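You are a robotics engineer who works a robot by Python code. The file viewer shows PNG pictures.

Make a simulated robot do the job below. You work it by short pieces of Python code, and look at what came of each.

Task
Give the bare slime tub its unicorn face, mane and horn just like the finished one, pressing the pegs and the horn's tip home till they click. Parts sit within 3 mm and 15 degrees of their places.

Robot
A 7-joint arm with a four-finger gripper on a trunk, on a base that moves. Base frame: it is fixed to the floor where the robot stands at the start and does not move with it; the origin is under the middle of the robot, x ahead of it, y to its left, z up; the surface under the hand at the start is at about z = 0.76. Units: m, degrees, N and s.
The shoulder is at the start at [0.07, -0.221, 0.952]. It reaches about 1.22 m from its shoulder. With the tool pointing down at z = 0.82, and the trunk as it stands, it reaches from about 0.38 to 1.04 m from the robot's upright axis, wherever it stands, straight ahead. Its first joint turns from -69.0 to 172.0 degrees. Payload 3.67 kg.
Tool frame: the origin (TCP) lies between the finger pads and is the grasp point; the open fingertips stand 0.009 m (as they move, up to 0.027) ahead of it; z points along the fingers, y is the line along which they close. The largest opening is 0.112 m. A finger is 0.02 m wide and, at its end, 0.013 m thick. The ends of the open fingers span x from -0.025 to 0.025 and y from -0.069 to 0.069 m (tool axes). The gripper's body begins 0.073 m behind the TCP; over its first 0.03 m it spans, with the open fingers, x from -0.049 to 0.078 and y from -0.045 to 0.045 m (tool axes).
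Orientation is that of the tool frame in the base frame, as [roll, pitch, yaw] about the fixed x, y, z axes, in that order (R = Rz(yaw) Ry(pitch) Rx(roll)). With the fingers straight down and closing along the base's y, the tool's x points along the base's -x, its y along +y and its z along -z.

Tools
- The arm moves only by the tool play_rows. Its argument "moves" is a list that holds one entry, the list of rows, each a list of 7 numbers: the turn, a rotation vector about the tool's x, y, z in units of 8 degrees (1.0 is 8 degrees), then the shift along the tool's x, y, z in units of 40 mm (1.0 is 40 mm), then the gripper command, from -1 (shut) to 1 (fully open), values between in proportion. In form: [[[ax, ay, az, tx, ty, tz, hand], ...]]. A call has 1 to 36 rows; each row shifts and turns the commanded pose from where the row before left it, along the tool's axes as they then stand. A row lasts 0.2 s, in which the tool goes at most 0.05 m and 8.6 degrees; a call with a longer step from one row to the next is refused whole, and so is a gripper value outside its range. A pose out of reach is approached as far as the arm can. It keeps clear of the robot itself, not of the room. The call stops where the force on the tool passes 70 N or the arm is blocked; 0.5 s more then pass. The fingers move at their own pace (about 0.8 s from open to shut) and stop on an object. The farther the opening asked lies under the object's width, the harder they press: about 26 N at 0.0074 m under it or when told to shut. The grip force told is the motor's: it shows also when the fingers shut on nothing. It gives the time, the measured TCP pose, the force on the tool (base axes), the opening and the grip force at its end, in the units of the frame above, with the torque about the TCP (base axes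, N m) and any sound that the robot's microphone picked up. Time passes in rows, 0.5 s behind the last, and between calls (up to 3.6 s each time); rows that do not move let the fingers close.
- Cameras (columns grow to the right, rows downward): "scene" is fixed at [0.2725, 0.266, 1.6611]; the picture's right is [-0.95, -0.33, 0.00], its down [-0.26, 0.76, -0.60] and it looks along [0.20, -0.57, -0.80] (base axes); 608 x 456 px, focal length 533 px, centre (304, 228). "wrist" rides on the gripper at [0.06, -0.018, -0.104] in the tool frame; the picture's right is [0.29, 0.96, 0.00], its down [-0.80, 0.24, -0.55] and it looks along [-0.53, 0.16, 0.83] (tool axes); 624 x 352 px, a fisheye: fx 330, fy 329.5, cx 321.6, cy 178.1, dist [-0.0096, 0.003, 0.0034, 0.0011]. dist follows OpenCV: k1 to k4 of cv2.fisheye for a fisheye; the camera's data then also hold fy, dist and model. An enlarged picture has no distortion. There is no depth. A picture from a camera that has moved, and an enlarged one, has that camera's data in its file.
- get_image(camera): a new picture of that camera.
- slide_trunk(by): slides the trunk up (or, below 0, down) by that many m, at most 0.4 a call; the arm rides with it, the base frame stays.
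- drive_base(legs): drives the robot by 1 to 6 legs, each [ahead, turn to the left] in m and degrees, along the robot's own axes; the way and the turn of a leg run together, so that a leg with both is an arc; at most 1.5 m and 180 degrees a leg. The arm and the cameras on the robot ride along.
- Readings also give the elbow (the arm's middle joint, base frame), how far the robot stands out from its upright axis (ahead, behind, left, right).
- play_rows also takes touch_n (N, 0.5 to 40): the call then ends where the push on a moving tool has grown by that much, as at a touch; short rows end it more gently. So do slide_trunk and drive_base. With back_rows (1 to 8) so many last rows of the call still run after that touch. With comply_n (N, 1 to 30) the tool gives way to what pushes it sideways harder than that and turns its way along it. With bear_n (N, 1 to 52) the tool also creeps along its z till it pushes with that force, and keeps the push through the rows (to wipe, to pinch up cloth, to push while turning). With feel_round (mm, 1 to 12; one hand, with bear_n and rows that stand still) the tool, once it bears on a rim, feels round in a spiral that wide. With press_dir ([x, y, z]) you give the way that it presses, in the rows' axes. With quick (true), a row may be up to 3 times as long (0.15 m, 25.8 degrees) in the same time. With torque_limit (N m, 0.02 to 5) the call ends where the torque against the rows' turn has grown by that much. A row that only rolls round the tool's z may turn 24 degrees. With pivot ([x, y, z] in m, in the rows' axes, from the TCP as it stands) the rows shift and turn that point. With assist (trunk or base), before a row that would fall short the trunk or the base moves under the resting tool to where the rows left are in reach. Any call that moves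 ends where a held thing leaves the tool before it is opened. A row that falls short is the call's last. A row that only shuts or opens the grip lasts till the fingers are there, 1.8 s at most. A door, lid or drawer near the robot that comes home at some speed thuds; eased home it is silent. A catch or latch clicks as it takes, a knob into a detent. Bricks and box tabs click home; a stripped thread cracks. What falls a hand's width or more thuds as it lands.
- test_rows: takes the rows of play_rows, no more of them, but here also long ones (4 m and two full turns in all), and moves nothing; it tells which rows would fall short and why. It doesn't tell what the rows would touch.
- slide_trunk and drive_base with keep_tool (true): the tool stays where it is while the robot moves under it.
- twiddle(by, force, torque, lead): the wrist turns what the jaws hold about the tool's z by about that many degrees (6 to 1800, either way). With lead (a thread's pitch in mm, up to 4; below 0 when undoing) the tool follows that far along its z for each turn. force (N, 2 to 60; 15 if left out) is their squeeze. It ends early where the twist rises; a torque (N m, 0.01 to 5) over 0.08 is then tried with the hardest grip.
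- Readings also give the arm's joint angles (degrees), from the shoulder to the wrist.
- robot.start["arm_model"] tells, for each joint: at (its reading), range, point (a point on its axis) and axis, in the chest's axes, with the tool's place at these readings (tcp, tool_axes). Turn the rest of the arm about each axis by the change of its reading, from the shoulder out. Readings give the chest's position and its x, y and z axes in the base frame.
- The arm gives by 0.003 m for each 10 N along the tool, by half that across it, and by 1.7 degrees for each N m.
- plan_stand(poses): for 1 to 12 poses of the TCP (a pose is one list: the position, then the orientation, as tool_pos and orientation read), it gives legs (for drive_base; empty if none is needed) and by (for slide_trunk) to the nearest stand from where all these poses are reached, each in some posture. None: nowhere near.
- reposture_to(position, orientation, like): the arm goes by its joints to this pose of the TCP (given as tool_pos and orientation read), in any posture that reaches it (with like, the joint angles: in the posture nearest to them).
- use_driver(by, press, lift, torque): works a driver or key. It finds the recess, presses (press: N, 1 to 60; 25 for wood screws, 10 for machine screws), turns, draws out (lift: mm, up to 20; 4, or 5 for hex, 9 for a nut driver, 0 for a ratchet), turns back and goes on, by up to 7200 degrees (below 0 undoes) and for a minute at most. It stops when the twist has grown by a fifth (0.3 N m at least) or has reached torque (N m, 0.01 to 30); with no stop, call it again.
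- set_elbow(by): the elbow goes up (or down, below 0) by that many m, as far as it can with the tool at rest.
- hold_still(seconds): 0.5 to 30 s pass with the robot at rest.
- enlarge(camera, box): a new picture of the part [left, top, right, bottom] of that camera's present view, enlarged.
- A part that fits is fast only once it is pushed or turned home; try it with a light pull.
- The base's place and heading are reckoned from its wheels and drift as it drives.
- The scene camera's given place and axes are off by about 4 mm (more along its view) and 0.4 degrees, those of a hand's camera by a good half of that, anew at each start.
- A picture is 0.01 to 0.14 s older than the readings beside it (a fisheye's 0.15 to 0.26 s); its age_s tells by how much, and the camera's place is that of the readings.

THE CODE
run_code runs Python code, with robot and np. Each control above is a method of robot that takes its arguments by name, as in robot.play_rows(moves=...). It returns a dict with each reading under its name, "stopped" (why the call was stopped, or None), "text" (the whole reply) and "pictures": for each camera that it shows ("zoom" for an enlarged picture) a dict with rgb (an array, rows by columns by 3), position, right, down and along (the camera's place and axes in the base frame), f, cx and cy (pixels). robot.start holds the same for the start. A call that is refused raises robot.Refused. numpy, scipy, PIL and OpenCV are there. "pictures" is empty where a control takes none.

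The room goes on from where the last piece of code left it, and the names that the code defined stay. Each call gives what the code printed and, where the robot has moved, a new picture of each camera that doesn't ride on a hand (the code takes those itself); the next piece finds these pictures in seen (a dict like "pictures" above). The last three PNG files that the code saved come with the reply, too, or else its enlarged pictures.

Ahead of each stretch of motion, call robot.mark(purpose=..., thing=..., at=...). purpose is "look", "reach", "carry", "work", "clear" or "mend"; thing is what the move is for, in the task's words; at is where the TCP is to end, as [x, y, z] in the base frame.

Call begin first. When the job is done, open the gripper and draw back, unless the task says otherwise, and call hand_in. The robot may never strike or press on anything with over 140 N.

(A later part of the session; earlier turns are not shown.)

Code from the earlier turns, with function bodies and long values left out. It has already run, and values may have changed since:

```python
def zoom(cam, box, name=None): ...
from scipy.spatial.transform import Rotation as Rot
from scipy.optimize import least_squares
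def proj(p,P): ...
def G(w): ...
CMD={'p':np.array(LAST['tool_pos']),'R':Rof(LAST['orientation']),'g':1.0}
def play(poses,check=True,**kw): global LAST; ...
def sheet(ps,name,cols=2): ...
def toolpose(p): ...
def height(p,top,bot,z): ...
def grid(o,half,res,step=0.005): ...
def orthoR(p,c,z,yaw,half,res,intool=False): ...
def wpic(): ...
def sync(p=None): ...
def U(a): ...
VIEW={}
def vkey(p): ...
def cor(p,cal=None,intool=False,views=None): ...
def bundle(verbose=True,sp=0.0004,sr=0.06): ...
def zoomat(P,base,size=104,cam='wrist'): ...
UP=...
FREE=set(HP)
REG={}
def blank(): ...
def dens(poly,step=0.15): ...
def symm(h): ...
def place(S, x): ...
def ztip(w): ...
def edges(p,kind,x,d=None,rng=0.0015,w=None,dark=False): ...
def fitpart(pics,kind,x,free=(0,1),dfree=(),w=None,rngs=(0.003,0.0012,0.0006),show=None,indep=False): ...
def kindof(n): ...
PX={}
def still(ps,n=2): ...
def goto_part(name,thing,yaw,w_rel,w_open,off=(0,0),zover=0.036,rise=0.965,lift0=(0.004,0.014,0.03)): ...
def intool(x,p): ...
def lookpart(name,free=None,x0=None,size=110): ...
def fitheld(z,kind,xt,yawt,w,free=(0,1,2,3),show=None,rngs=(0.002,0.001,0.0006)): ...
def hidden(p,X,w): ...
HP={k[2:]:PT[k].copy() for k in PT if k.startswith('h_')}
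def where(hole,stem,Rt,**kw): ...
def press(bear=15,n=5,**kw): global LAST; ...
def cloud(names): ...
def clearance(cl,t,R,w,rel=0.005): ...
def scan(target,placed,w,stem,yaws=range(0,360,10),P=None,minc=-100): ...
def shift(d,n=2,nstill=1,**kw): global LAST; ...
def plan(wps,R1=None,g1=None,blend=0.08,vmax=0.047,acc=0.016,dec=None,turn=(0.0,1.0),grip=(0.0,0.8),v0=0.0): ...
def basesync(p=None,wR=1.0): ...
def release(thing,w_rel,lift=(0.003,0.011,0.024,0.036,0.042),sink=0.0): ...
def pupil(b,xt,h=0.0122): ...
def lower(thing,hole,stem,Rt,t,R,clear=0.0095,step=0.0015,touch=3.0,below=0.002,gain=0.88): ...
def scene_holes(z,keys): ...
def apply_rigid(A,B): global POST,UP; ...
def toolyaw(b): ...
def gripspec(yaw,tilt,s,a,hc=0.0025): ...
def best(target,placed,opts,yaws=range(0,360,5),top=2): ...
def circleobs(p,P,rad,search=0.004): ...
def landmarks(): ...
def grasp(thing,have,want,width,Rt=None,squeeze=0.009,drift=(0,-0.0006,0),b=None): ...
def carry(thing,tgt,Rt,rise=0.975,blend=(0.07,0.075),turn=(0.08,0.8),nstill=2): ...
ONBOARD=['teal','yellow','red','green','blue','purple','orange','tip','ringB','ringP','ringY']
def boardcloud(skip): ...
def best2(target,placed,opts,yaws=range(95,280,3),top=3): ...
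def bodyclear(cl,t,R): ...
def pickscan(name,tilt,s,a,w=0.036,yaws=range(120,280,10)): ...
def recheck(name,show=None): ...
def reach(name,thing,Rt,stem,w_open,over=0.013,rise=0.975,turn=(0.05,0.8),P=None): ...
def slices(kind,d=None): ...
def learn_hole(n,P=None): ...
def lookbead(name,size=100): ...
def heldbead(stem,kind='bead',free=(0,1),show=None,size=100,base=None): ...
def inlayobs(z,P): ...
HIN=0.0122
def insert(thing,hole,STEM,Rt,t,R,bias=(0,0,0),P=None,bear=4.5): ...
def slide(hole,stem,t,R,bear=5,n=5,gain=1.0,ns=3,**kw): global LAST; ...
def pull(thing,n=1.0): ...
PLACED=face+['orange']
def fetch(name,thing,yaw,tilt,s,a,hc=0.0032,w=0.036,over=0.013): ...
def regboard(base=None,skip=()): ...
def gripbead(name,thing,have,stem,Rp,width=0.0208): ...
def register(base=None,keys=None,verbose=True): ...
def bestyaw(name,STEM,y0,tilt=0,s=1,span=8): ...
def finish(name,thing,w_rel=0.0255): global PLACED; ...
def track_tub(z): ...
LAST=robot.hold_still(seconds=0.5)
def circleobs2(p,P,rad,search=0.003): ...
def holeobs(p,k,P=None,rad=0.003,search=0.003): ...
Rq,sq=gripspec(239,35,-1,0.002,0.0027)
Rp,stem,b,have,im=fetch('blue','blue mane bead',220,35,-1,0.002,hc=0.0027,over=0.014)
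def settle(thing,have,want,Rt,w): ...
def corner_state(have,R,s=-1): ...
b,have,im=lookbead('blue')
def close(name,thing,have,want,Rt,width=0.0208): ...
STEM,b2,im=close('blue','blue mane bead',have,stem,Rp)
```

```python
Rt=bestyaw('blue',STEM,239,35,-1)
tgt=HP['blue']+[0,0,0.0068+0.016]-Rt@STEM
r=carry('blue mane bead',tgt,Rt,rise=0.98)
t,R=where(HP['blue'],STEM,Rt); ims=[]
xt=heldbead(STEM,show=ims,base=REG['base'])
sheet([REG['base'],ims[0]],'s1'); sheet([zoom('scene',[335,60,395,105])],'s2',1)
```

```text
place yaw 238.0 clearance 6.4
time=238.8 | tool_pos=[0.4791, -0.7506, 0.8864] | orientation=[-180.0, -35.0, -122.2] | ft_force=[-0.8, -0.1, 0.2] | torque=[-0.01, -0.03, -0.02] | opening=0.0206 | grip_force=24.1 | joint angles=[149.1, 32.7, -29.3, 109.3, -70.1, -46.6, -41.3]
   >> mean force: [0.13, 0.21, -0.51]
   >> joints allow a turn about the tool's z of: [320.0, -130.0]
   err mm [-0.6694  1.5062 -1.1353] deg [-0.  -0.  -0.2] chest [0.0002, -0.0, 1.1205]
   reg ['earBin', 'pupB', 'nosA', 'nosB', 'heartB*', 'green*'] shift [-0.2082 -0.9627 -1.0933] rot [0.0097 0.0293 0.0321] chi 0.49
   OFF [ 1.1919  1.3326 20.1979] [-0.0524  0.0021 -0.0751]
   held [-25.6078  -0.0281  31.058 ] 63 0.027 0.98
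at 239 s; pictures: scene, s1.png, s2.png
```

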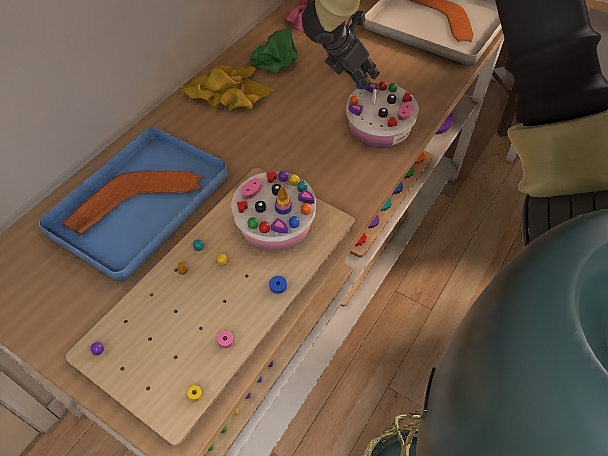

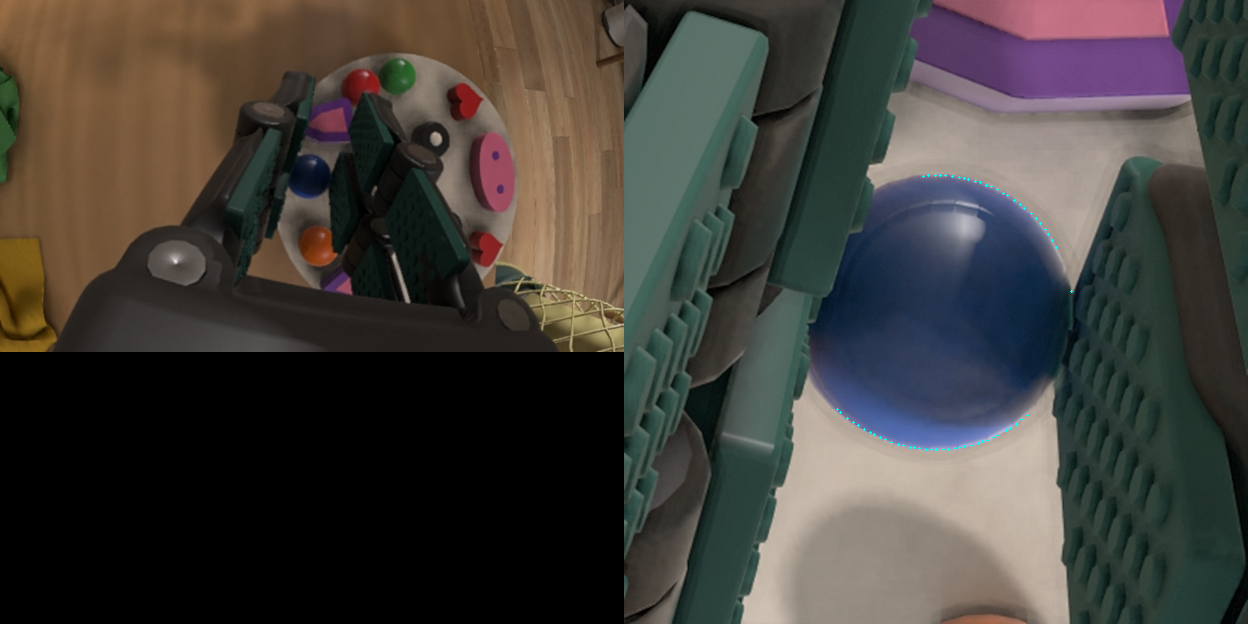

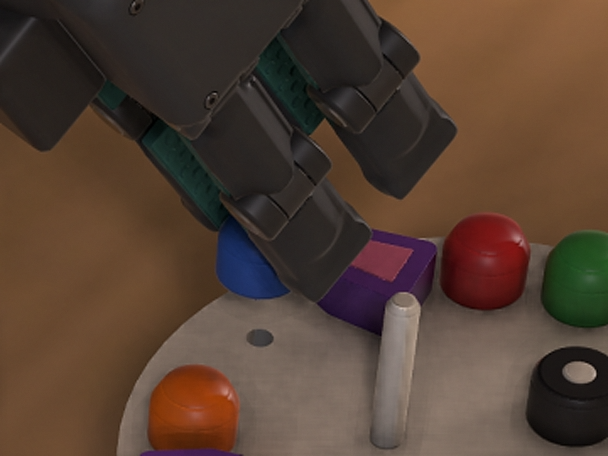

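```python
STEM=xt.copy()
ok,t,R=insert('blue mane bead','blue',STEM,Rt,t,R); print(ok); ims=[]
xt=heldbead(STEM,show=ims,base=REG['base'])
sheet([zoom('scene',[335,70,395,115]),ims[0]],'s2')
```

```text
time=241.0 | tool_pos=[0.4786, -0.7537, 0.8743] | orientation=[179.8, -34.9, -121.6] | ft_force=[-0.4, -0.1, 0.8] | torque=[-0.03, 0.03, 0.02] | opening=0.0206 | grip_force=24.9 | joint angles=[147.7, 33.0, -29.6, 109.3, -71.0, -45.1, -40.6]
   >> joints allow a turn about the tool's z of: [320.0, -130.0]
   >> stopped in row 8: the force on the tool changed by as much as was asked; the commanded pose now lies on the row's line, as far along as the tool got
   err mm [-1.0731 -1.6681 11.3147] deg [0.1714 0.0866 0.2854] chest [0.0002, -0.0, 1.1205]
   reg ['earBin', 'pupB', 'nosA', 'nosB', 'heartA*', 'heartB*', 'green*'] shift [ 1.6631 -0.2764 -1.4405] rot [0.0029 0.0254 0.0368] chi 0.49
   OFF [-1.9141 -1.3652  7.1656] [0.0675 0.0106 0.4041]
time=242.7 | tool_pos=[0.4797, -0.7529, 0.8664] | orientation=[180.0, -35.1, -121.7] | ft_force=[0.2, 0.0, 2.8] | torque=[-0.03, -0.02, 0.0] | opening=0.0206 | grip_force=24.6 | joint angles=[146.7, 32.9, -29.2, 109.1, -71.2, -44.6, -39.8]
   >> mean force: [-0.12, 0.01, 0.7]
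   >> joints allow a turn about the tool's z of: [320.0, -130.0]
   >> heard: snap
   reg ['pupB', 'nosA', 'nosB', 'heartA*', 'heartB*', 'green*'] shift [ 0.7821  0.3675 -0.6931] rot [-0.0035  0.0448 -0.0344] chi 0.44
   OFF [ 0.018  -0.1156  0.6245] [-0.0381  0.0929  0.3652]
True
   held [-25.5745   0.0674  31.0815] 69 0.114 0.94
at 243 s; pictures: scene, s2.png
```

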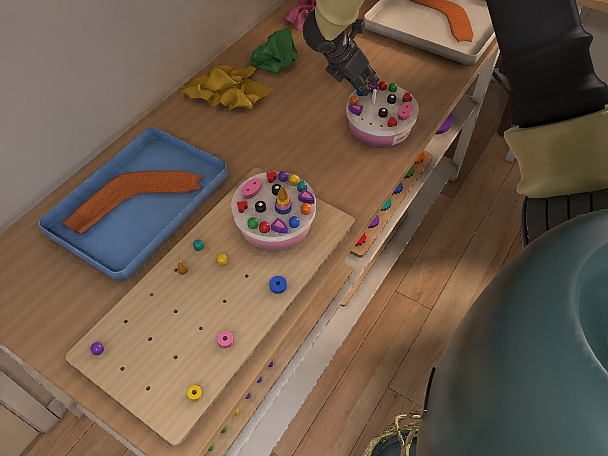

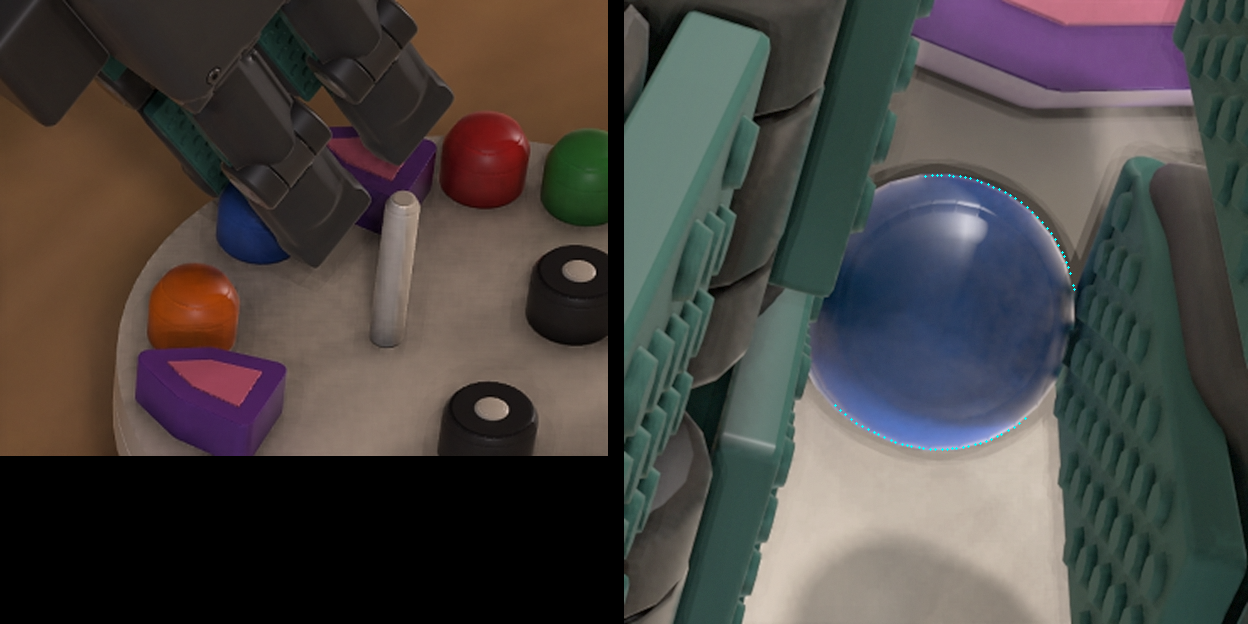

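```python
za=finish('blue','blue mane bead')
recheck('tip')
Rp,stem,b,have,im=fetch('teal','teal mane bead',243,0,-1,0.007,over=0.015)
sheet([za,im],'s1')
```

```text
time=243.4 | tool_pos=[0.4797, -0.7531, 0.8665] | orientation=[179.8, -35.0, -121.6] | ft_force=[-0.3, 2.3, -0.8] | torque=[-0.01, 0.05, 0.03] | opening=0.0206 | grip_force=24.4 | joint angles=[146.7, 33.0, -29.2, 109.1, -71.1, -44.7, -40.0]
   >> mean force: [-1.04, 1.53, -0.65]
   >> joints allow a turn about the tool's z of: [320.0, -130.0]
time=245.5 | tool_pos=[0.4798, -0.7524, 0.9091] | orientation=[179.8, -34.8, -121.7] | ft_force=[-1.0, 0.4, -1.2] | torque=[0.0, -0.01, -0.01] | opening=0.0257 | grip_force=0.0 | joint angles=[151.3, 32.0, -30.1, 109.5, -69.0, -47.5, -43.8]
   >> joints allow a turn about the tool's z of: [320.0, -130.0]
   err mm [-0.0604  0.4557  0.9056] deg [ 0.2062 -0.0995 -0.1768] chest [0.0005, 0.0001, 1.121]
   seen ['purple', 'teal', 'yellow', 'pupA', 'pupB', 'nosA', 'nosB', 'earAin', 'earBin']
   tub moved [ 0.1576 -0.0965  0.    ] -0.05 resid 0.2582531330485166 UP -8.197417308901413
hole learnt True
   recheck tip [ 0.01 -0.01] 0.086 0.89
   recheck teal [0.04 0.01] 0.1 0.84
   room (np.float64(18.7), 'yellow') (18.7, 'fintub')
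time=249.7 | tool_pos=[0.6726, -0.2601, 0.8189] | orientation=[180.0, 0.3, -117.1] | ft_force=[-0.1, 0.2, 0.2] | torque=[-0.01, 0.0, 0.01] | opening=0.0357 | grip_force=0.0 | joint angles=[135.2, 18.7, 9.5, 113.8, -43.9, -28.9, -29.3]
   >> mean force: [0.16, -0.14, -0.4]
   >> joints allow a turn about the tool's z of: [230.0, -160.0]
   err mm [ 3.346  -0.8251  2.5   ] deg [ 0.2672 -0.1364 -0.1   ] chest [0.0002, 0.0004, 1.1206]
   board ['ear1', 'heart1', 'teal*'] shift [ 1.2364  1.1964 -2.4065] rot [-0.0594 -0.0179  0.0022] chi 0.56
   teal [ 0.0203 -0.1613] 137 0.062 0.72 in tool [-16.5823   2.8358  47.0756]
at 250 s; pictures: scene, s1.png
```

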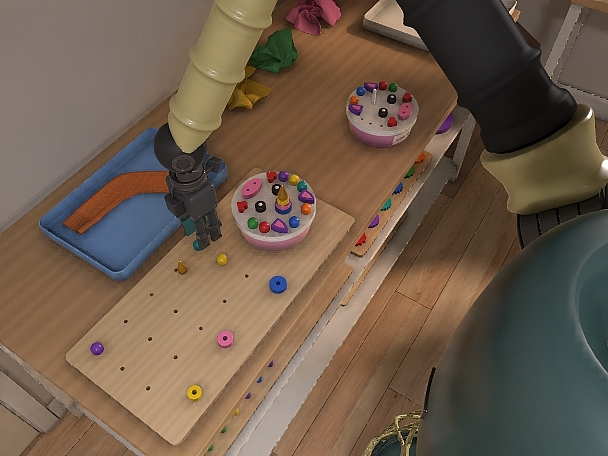

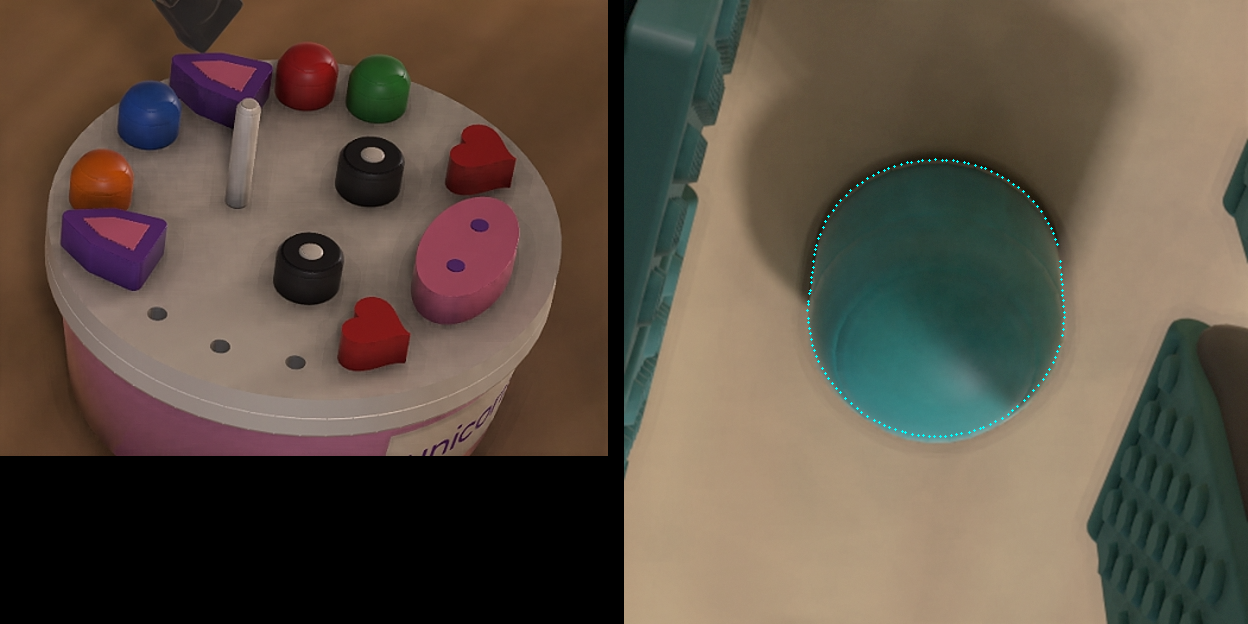

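```python
STEM,b2,im=gripbead('teal','teal mane bead',have,stem,Rp)
sheet([b2,im],'s1')
assert 0.019<LAST['opening']<0.022 and abs(STEM[0]+0.018)<0.003 and STEM[2]<0.0325
STEM[1]=-0.0001
Rt=bestyaw('teal',STEM,136)
tgt=HP['teal']+[0,0,0.0068+0.016]-Rt@STEM
r=carry('teal mane bead',tgt,Rt,turn=(0.1,0.85))
t,R=where(HP['teal'],STEM,Rt); ims=[]
xt=heldbead(STEM,show=ims,base=REG['base'])
sheet([REG['base'],ims[0]],'s2')
```

```text
time=252.1 | tool_pos=[0.6659, -0.2592, 0.8025] | orientation=[-180.0, 0.0, -117.3] | ft_force=[-0.3, 1.0, 0.8] | torque=[0.01, 0.03, 0.02] | opening=0.0208 | grip_force=24.5 | joint angles=[133.7, 17.9, 8.7, 114.0, -44.3, -27.1, -28.7]
   >> mean force: [0.22, 0.27, 0.49]
   >> joints allow a turn about the tool's z of: [230.0, -160.0]
   err mm [-2.8596  1.0908 -0.4399] deg [-0.  -0.  -0.3] chest [0.0002, 0.0003, 1.1206]
   board ['ear1', 'heart1', 'red'] shift [ 0.1715  0.2349 -0.7113] rot [ 0.014 -0.031 -0.006] chi 0.34
   board says [-19.5067  -0.979   29.5427]
   held [-19.8421  -0.1285  29.5444] 70 0.228 0.61
   place yaw 136.0 clearance 11.5
time=257.2 | tool_pos=[0.4411, -0.6475, 0.8766] | orientation=[180.0, -0.3, 136.2] | ft_force=[-0.2, 0.1, 0.6] | torque=[-0.02, -0.05, 0.04] | opening=0.0208 | grip_force=25.0 | joint angles=[156.3, 27.8, -42.3, 119.9, -6.5, -24.5, 0.7]
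   >> mean force: [-0.18, -0.32, -0.03]
   >> joints allow a turn about the tool's z of: [240.0, -200.0]
   err mm [ 1.1409  0.494  -0.3505] deg [0.208  0.2162 0.2   ] chest [-0.0004, -0.0001, 1.1219]
   reg ['purple', 'teal', 'pupA', 'pupB', 'nosA', 'nosB'] shift [-0.0631  0.1779 -2.0109] rot [ 0.0238  0.0173 -0.0473] chi 0.53
   OFF [ 0.6801 -0.2659 22.3158] [0.1676 0.1552 0.1603]
   held [-19.8675  -0.2994  29.5443] 74 0.063 0.76
at 257 s; pictures: scene, s1.png, s2.png
```

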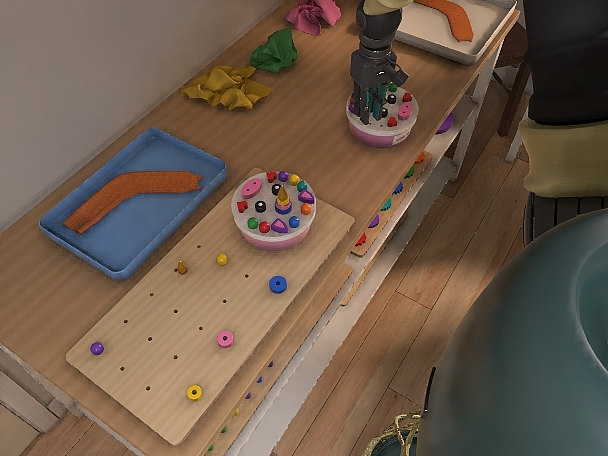

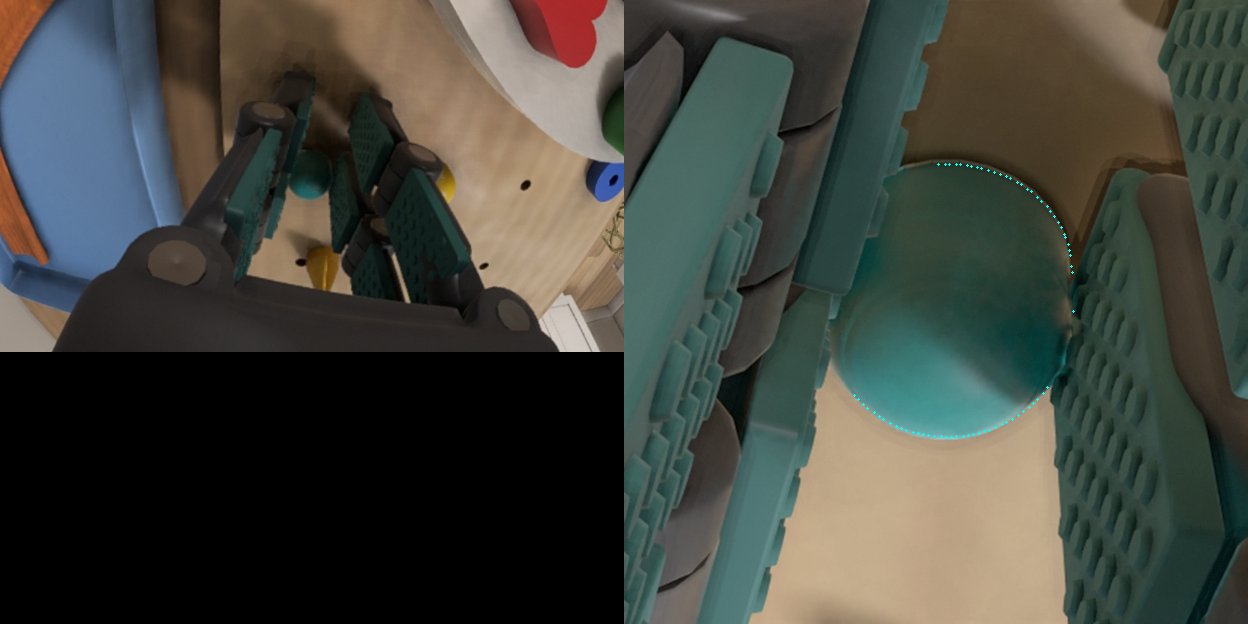

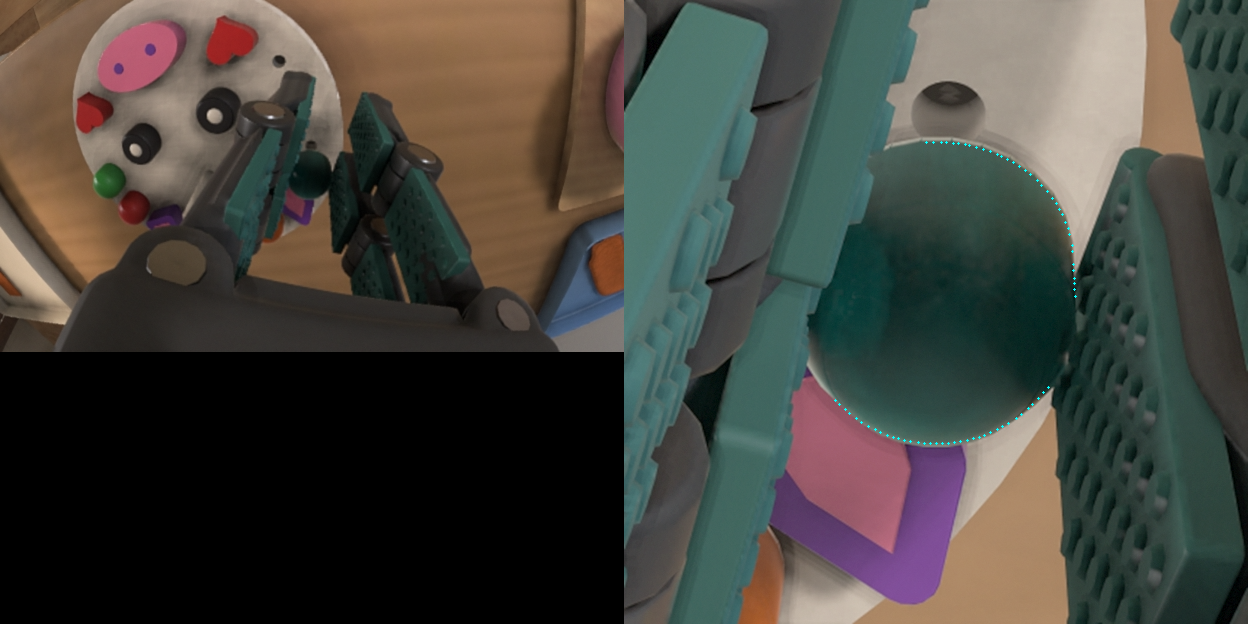

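```python
STEM=np.array([-0.0198,-0.00015,0.0295])
away=(HP['teal']-HP['earA']); away/=np.linalg.norm(away)
ok,t,R=insert('teal mane bead','teal',STEM,Rt,t,R,bias=0.0003*away); print(ok); ims=[]
xt=heldbead(STEM,show=ims,base=REG['base'])
sheet([zoom('scene',[335,85,395,130]),ims[0]],'s2')
```

```text
time=260.2 | tool_pos=[0.4396, -0.6476, 0.855] | orientation=[-180.0, 0.1, 135.6] | ft_force=[-0.5, 1.8, -1.6] | torque=[0.12, 0.0, 0.0] | opening=0.0208 | grip_force=24.2 | joint angles=[154.2, 29.1, -41.6, 120.0, -6.3, -21.9, 1.0]
   >> joints allow a turn about the tool's z of: [240.0, -210.0]
   >> heard: snap
   >> stopped in row 12: the force on the tool changed by as much as was asked; the commanded pose now lies on the row's line, as far along as the tool got
   err mm [-0.224   0.1638  2.6439] deg [-0.0697 -0.0717 -0.4   ] chest [-0.0004, -0.0, 1.1219]
   reg ['earAin', 'purple', 'pupA', 'pupB', 'nosA', 'nosB'] shift [-1.2336  0.5415 -0.1066] rot [-0.0217  0.1631 -0.1194] chi 0.96
   OFF [-0.047  -0.0298  0.1544] [-0.1625  0.1382 -0.4139]
True
   held [-19.8243  -0.1619  29.5001] 72 0.166 0.64
at 260 s; pictures: scene, s2.png
```

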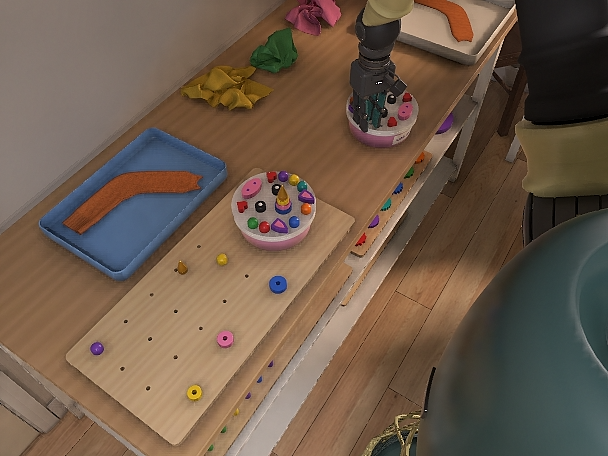

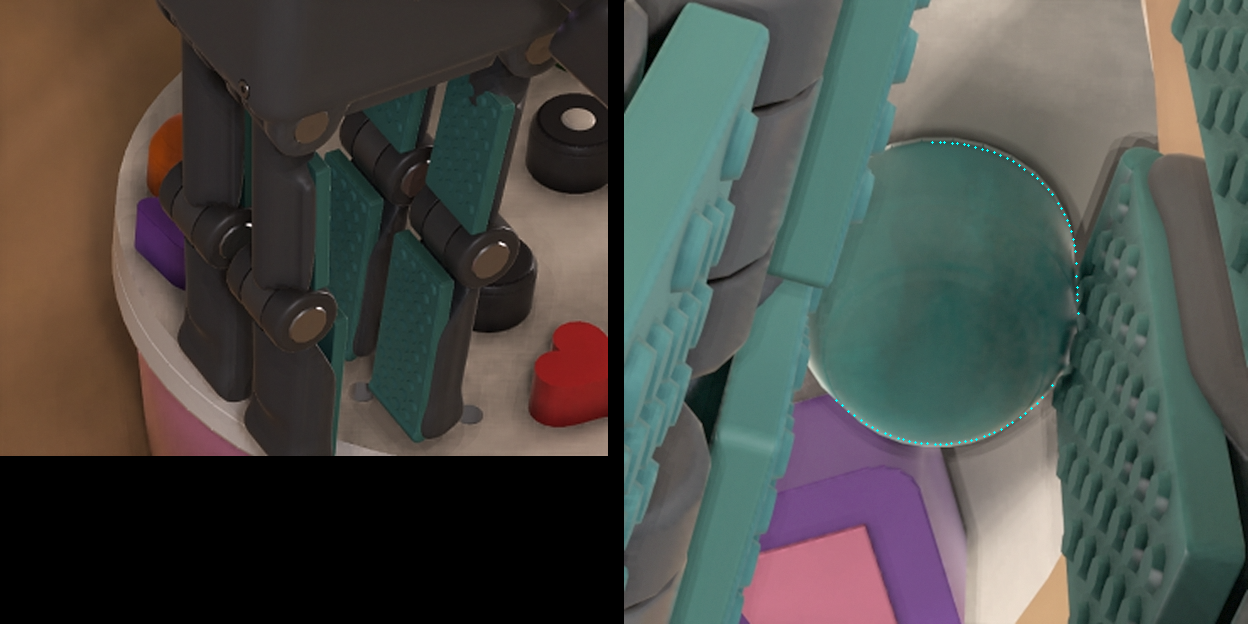

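```python
_pull=pull
def pull(thing,n=1.0):
    if LAST['ft_force'][2]<-0.9: print('   already under a light pull'); return True
    return _pull(thing,n)
za=finish('teal','teal mane bead')
best2('purple',PLACED,[(0,1,0.007),(0,1,0.0055)],yaws=range(215,245,1))
Rp,stem,b,have,im=fetch('purple','purple mane bead',205,0,1,0.006)
sheet([za,im],'s1')
```

```text
already under a light pull
time=262.2 | tool_pos=[0.4397, -0.6468, 0.8983] | orientation=[-180.0, 0.1, 135.6] | ft_force=[0.1, -0.3, 0.5] | torque=[-0.02, 0.0, 0.02] | opening=0.0255 | grip_force=0.0 | joint angles=[158.1, 26.1, -43.0, 120.3, -5.9, -26.1, 0.8]
   >> joints allow a turn about the tool's z of: [240.0, -200.0]
   err mm [-0.7913  1.1867  1.6193] deg [ 0.0353 -0.0235 -0.0526] chest [-0.0004, -0.0, 1.1219]
   seen ['purple', 'yellow', 'pupB', 'nosA', 'nosB']
   tub moved [0.04   0.2318 0.    ] 0.06 resid 0.22498095622021375 UP -8.139063443885162
hole learnt True
   purple tilt 0 s 1 [(4.5, 'heartA', 229), (4.3, 'heartA', 230), (4.1, 'teal', 228)]
   purple tilt 0 s 1 [(5.5, 'teal', 231), (5.4, 'heartA', 232), (5.2, 'heartA', 233)]
   recheck purple [-0.06 -0.07] 0.103 0.92
   room (np.float64(168.8), 'ringY') (132.4, 'ringY')
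time=267.5 | tool_pos=[0.7644, 0.0279, 0.8117] | orientation=[-179.8, 0.2, -155.1] | ft_force=[0.3, 0.5, 0.5] | torque=[0.01, 0.01, -0.04] | opening=0.0357 | grip_force=0.1 | joint angles=[128.7, -14.0, 13.9, 93.0, -4.7, -34.3, -1.5]
   >> mean force: [-0.15, -0.25, -0.42]
   >> joints allow a turn about the tool's z of: [30.0, -210.0]
   err mm [-2.056   1.2607 -2.7   ] deg [-0.097  -0.2657 -0.1003] chest [0.0004, -0.0006, 1.1224]
   board ['heart2', 'purple*'] shift [-0.0957 -1.5844  0.3472] rot [ 0.002   0.0285 -0.0261] chi 0.59
   purple [-0.1653  0.1772] 140 0.088 0.8 in tool [17.5885 -0.5747 38.9735]
at 268 s; pictures: scene, s1.png
```

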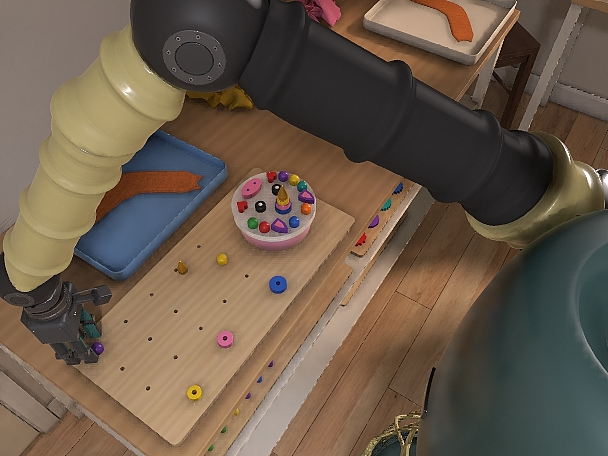

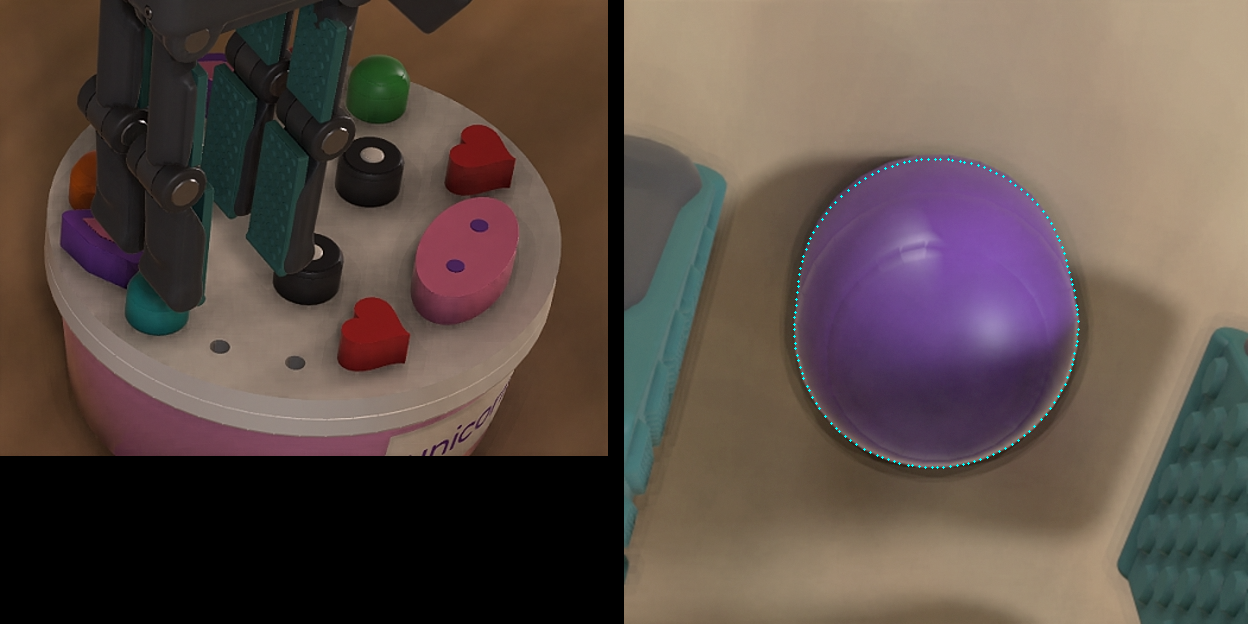

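```python
STEM,b2,im=gripbead('purple','purple mane bead',have,stem,Rp)
sheet([b2,im],'s1')
assert 0.019<LAST['opening']<0.022 and abs(STEM[0]-0.019)<0.003 and STEM[2]<0.0325
STEM[1]=-0.0001
Rt=bestyaw('purple',STEM,230)
tgt=HP['purple']+[0,0,0.0068+0.016]-Rt@STEM
r=carry('purple mane bead',tgt,Rt)
t,R=where(HP['purple'],STEM,Rt); ims=[]
xt=heldbead(STEM,show=ims,base=REG['base'])
sheet([REG['base'],ims[0]],'s2')
```

```text
time=269.5 | tool_pos=[0.765, 0.0264, 0.8042] | orientation=[-179.9, 0.2, -155.1] | ft_force=[0.4, -0.4, 1.3] | torque=[-0.02, -0.03, -0.02] | opening=0.021 | grip_force=26.1 | joint angles=[127.9, -14.0, 13.7, 92.5, -4.7, -34.0, -1.6]
   >> mean force: [0.16, 0.0, 0.06]
   >> joints allow a turn about the tool's z of: [30.0, -210.0]
   err mm [-1.2096 -1.7917  2.2334] deg [-0.0063 -0.2235 -0.1002] chest [0.0002, -0.0006, 1.1224]
   board ['heart2'] shift [-0.4598  0.7809 -0.9376] rot [ 0.0012  0.002  -0.0098] chi 0.01
   board says [19.0819  0.6874 31.9292]
   held [18.8252  0.0692 31.9329] 89 0.178 0.62
   place yaw 230.0 clearance 5.2
time=275.4 | tool_pos=[0.4213, -0.6397, 0.878] | orientation=[179.9, -0.2, -129.9] | ft_force=[1.4, 0.4, 0.1] | torque=[0.01, 0.0, -0.01] | opening=0.021 | grip_force=26.1 | joint angles=[160.5, 30.1, -42.7, 122.4, -18.1, -23.9, -83.7]
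   >> mean force: [-0.07, -0.47, 0.0]
   >> joints allow a turn about the tool's z of: [330.0, -110.0]
   err mm [ 3.2793 -0.3539 -1.339 ] deg [-0.0891  0.2051  0.0998] chest [0.0005, -0.0011, 1.1217]
   reg ['pupA'] shift [-0.4214  0.6243 -1.0017] rot [ 0.0011  0.0007 -0.0074] chi 0.01
   OFF [ 3.2596 -1.4638 21.9473] [-0.1866  0.1462  0.169 ]
   held [19.0323 -0.1954 31.9338] 87 0.075 0.84
at 275 s; pictures: scene, s1.png, s2.png
```

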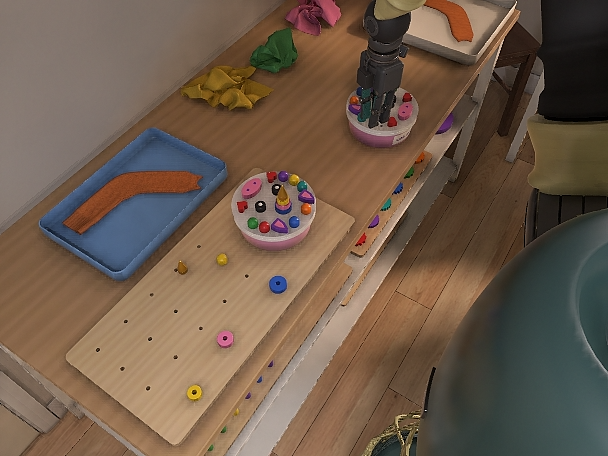

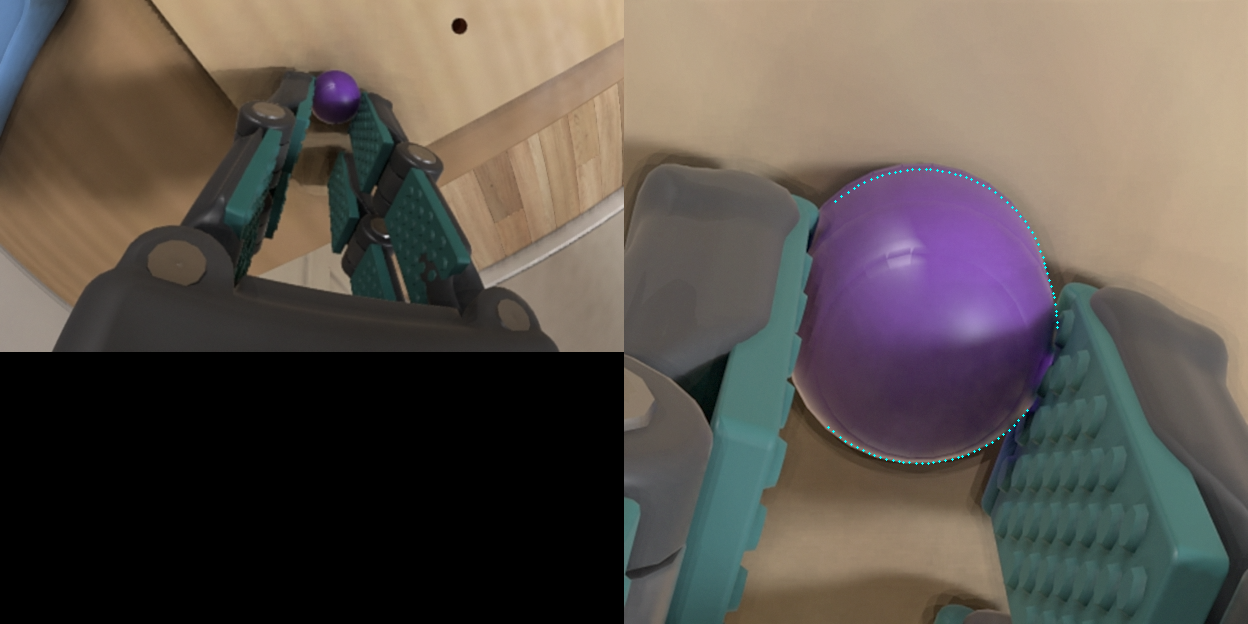

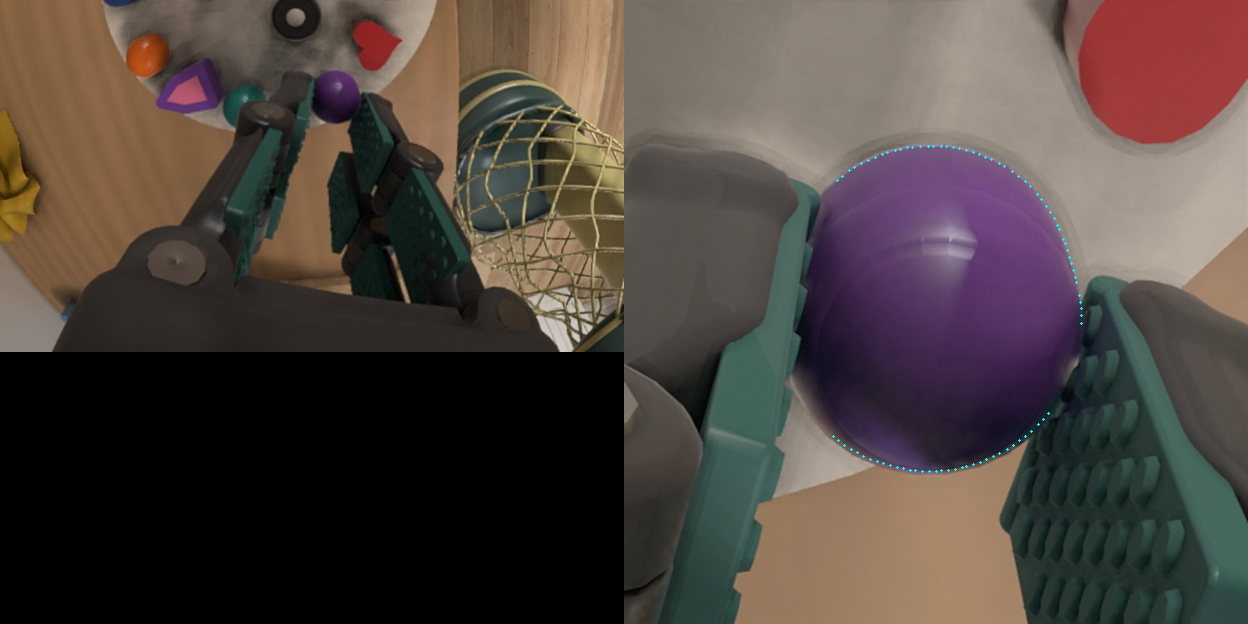

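```python
base=REG['base']; ims=[]
for k in ('heartA','orange','earA'):
    x0=np.r_[HP[k]-(0.0005*U(UP) if k!='orange' else 0),UP]; z=zoomat(x0[:3]+[0,0,0.007],base,110)
    x,info=fitpart([z],kindof(k),x0,free=(0,1) if k=='orange' else (0,1,3),w=0.021,rngs=(0.003,0.0012,0.0006),show=ims); print(k,((x-x0)*[1e3,1e3,1e3,1]).round(2),info)
P=HP['earA']+0.00097*U(UP)+[0,0,HIN]; h=inlayobs(zoomat(P,base,110),P); print((h[1]-P)*1e3,h[2])
sheet(ims,'s1',3)
```

```text
heartA [-0.16  0.46  0.   -0.88] {'n': 114, 'med': 0.08, 'inl': 0.76, 'd': array([11.6])}
orange [ 0.76 -0.52  0.    0.  ] {'n': 137, 'med': 0.227, 'inl': 0.52, 'd': array([10.48, 11.5 , 17.5 ,  0.9 ,  3.  ])}
earA [0.68 0.42 0.   0.3 ] {'n': 83, 'med': 0.043, 'inl': 0.83, 'd': array([11.4])}
[ 0.881  -0.0115  0.    ] 207.5
at 275 s; pictures: s1.png
```

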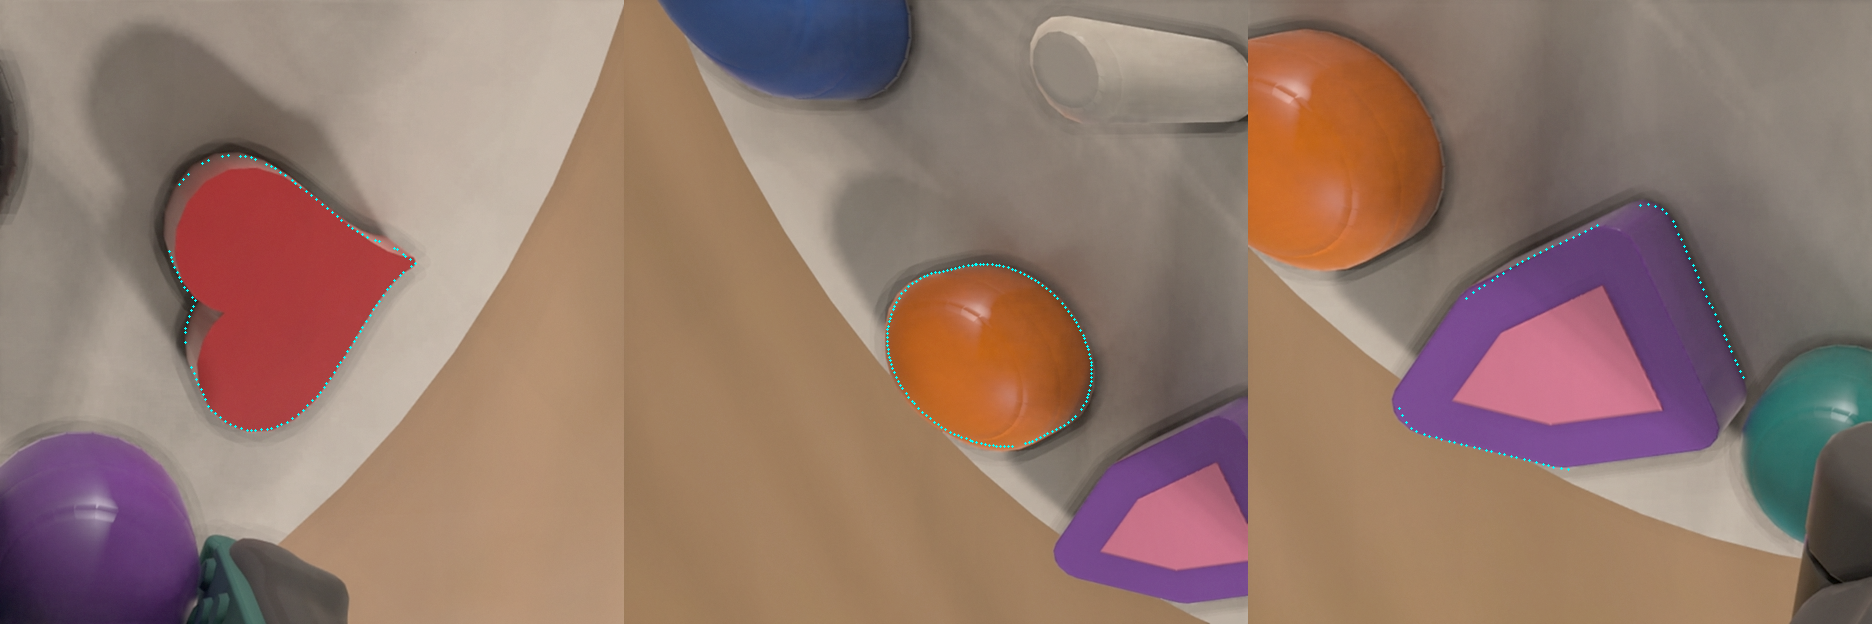

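```python
def register(base=None,keys=None,verbose=True):
    base=base or wpic(); key=vkey(base); VIEW[key]=np.array([0,0,-0.001,0,0,0.]); Z={}
    def zz(k,P,size):
        if k not in Z: Z[k]=zoomat(P,base,size)
        return Z[k]
    def inview(P,m=12):
        u,v=proj(cor(base),P); return m<u<624-m and m*0.7<v<296
    fixed=[]
    for k in sorted(FREE):
        if not inview(HP[k],8): continue
        z=zz(k,HP[k],70); h=holeobs(z,k,search=0.004)
        if h and abs(h[2]-3.25)<0.2 and h[3]<0.07: fixed.append((k,z,h[0],HP[k],0.00008))
    for k,(P,rad) in landmarks().items():
        if not inview(P): continue
        z=zz(k,P,70); h=circleobs(z,P,rad,0.0045)
        if abs(h[2]-rad*1e3)<0.17 and h[3]<0.075: fixed.append((k,z,h[0],P,0.0001))
    for ps_ in (0,1):
        obs=list(fixed)
        for e in ('earA','earB'):
            P=HP[e]+0.00097*U(UP)+[0,0,HIN]
            if not inview(P,20): continue
            z=zz(e,P,110); h=inlayobs(z,P)
            if h and abs(h[2]/198-1)<(0.08,0.055)[ps_] and np.linalg.norm(h[1]-P)<0.005: obs.append((e+'in',z,h[0],P,0.00015))
        if len(fixed)<5:
          for k in PLACED:
            if kindof(k) not in('bead','heart'): continue
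            mid=np.array([0,0,0.007]); x0=np.r_[HP[k]-(0.0005*U(UP) if kindof(k)=='heart' else 0),UP]; P=x0[:3]+mid
            if not inview(P,22): continue
            z=zz(k,P,100)
            try: x,info=fitpart([z],kindof(k),x0,free=(0,1,3) if kindof(k)=='heart' else (0,1),w=LAST['opening'],rngs=(0.003,0.0012,0.0006) if ps_==0 else (0.0012,0.0006))
            except Exception: continue
            if info['n']>100 and info['inl']>(0.5,0.65)[ps_] and np.linalg.norm((x-x0)[:2])<0.004: obs.append((k+'*',z,proj(cor(z),x[:3]+mid),P,0.00025))
        def f(x):
            res=[]
            for k,z,uv,P,sg in obs:
                pc=cor(z,views={key:x}); res+=list((proj(pc,P)-uv)/z['f']*np.linalg.norm(P-pc['position'])/sg)
            return np.r_[res,x[:2]/0.002,(x[2]+0.001)/0.0009,x[3:5]/np.radians(0.1),x[5]/np.radians(0.25)]
        s=least_squares(f,np.zeros(6),x_scale=0.001); s=least_squares(f,s.x,x_scale=0.001,loss='soft_l1',f_scale=2); x=s.x
        VIEW[key]=x
    t,R=toolpose(base)
    if verbose: print('   reg',[o[0] for o in obs],'shift',x[:3]*1e3,'rot',np.degrees(x[3:]),'chi',round(float(np.sqrt(np.mean(s.fun[:2*len(obs)]**2))),2) if obs else None)
    REG['obs']=obs; REG['base']=base
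    return t+x[:3],Rot.from_rotvec(x[3:]).as_matrix()@R
STEM=np.array([0.0190,-0.0001,0.0317])
t,R=where(HP['purple'],STEM,Rt)
assert len(REG['obs'])>=3
ok,t,R=insert('purple mane bead','purple',STEM,Rt,t,R); print(ok); ims=[]
xt=heldbead(STEM,show=ims,base=REG['base'])
sheet([zoom('scene',[350,90,410,135]),ims[0]],'s2')
```

```text
reg ['pupA', 'earAin', 'heartA*', 'orange*'] shift [-0.3524  0.7337 -2.6921] rot [0.0179 0.029  0.0934] chi 0.29
   OFF [ 3.2277 -1.5    20.4922] [-0.1699  0.1744  0.2699]
time=278.6 | tool_pos=[0.4167, -0.6388, 0.856] | orientation=[-180.0, 0.2, -129.7] | ft_force=[-0.9, 1.8, -1.1] | torque=[0.04, 0.01, -0.06] | opening=0.021 | grip_force=25.5 | joint angles=[159.2, 31.7, -42.7, 122.8, -18.6, -21.4, -83.7]
   >> joints allow a turn about the tool's z of: [330.0, -110.0]
   >> heard: snap
   >> stopped in row 12: the force on the tool changed by as much as was asked; the commanded pose now lies on the row's line, as far along as the tool got
   err mm [-1.4331  0.4122  1.4439] deg [ 0.1535 -0.1282  0.3   ] chest [0.0006, -0.0009, 1.1216]
   reg ['pupA', 'earAin', 'heartA*', 'orange*'] shift [ 1.6142  0.015  -0.3704] rot [-0.0084  0.0002 -0.196 ] chi 0.19
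   OFF [-0.1366 -0.0662  0.3913] [ 0.0572 -0.2192  0.0179]
True
   held [19.2796 -0.273  31.6995] 90 0.063 0.71
at 279 s; pictures: scene, s2.png
```

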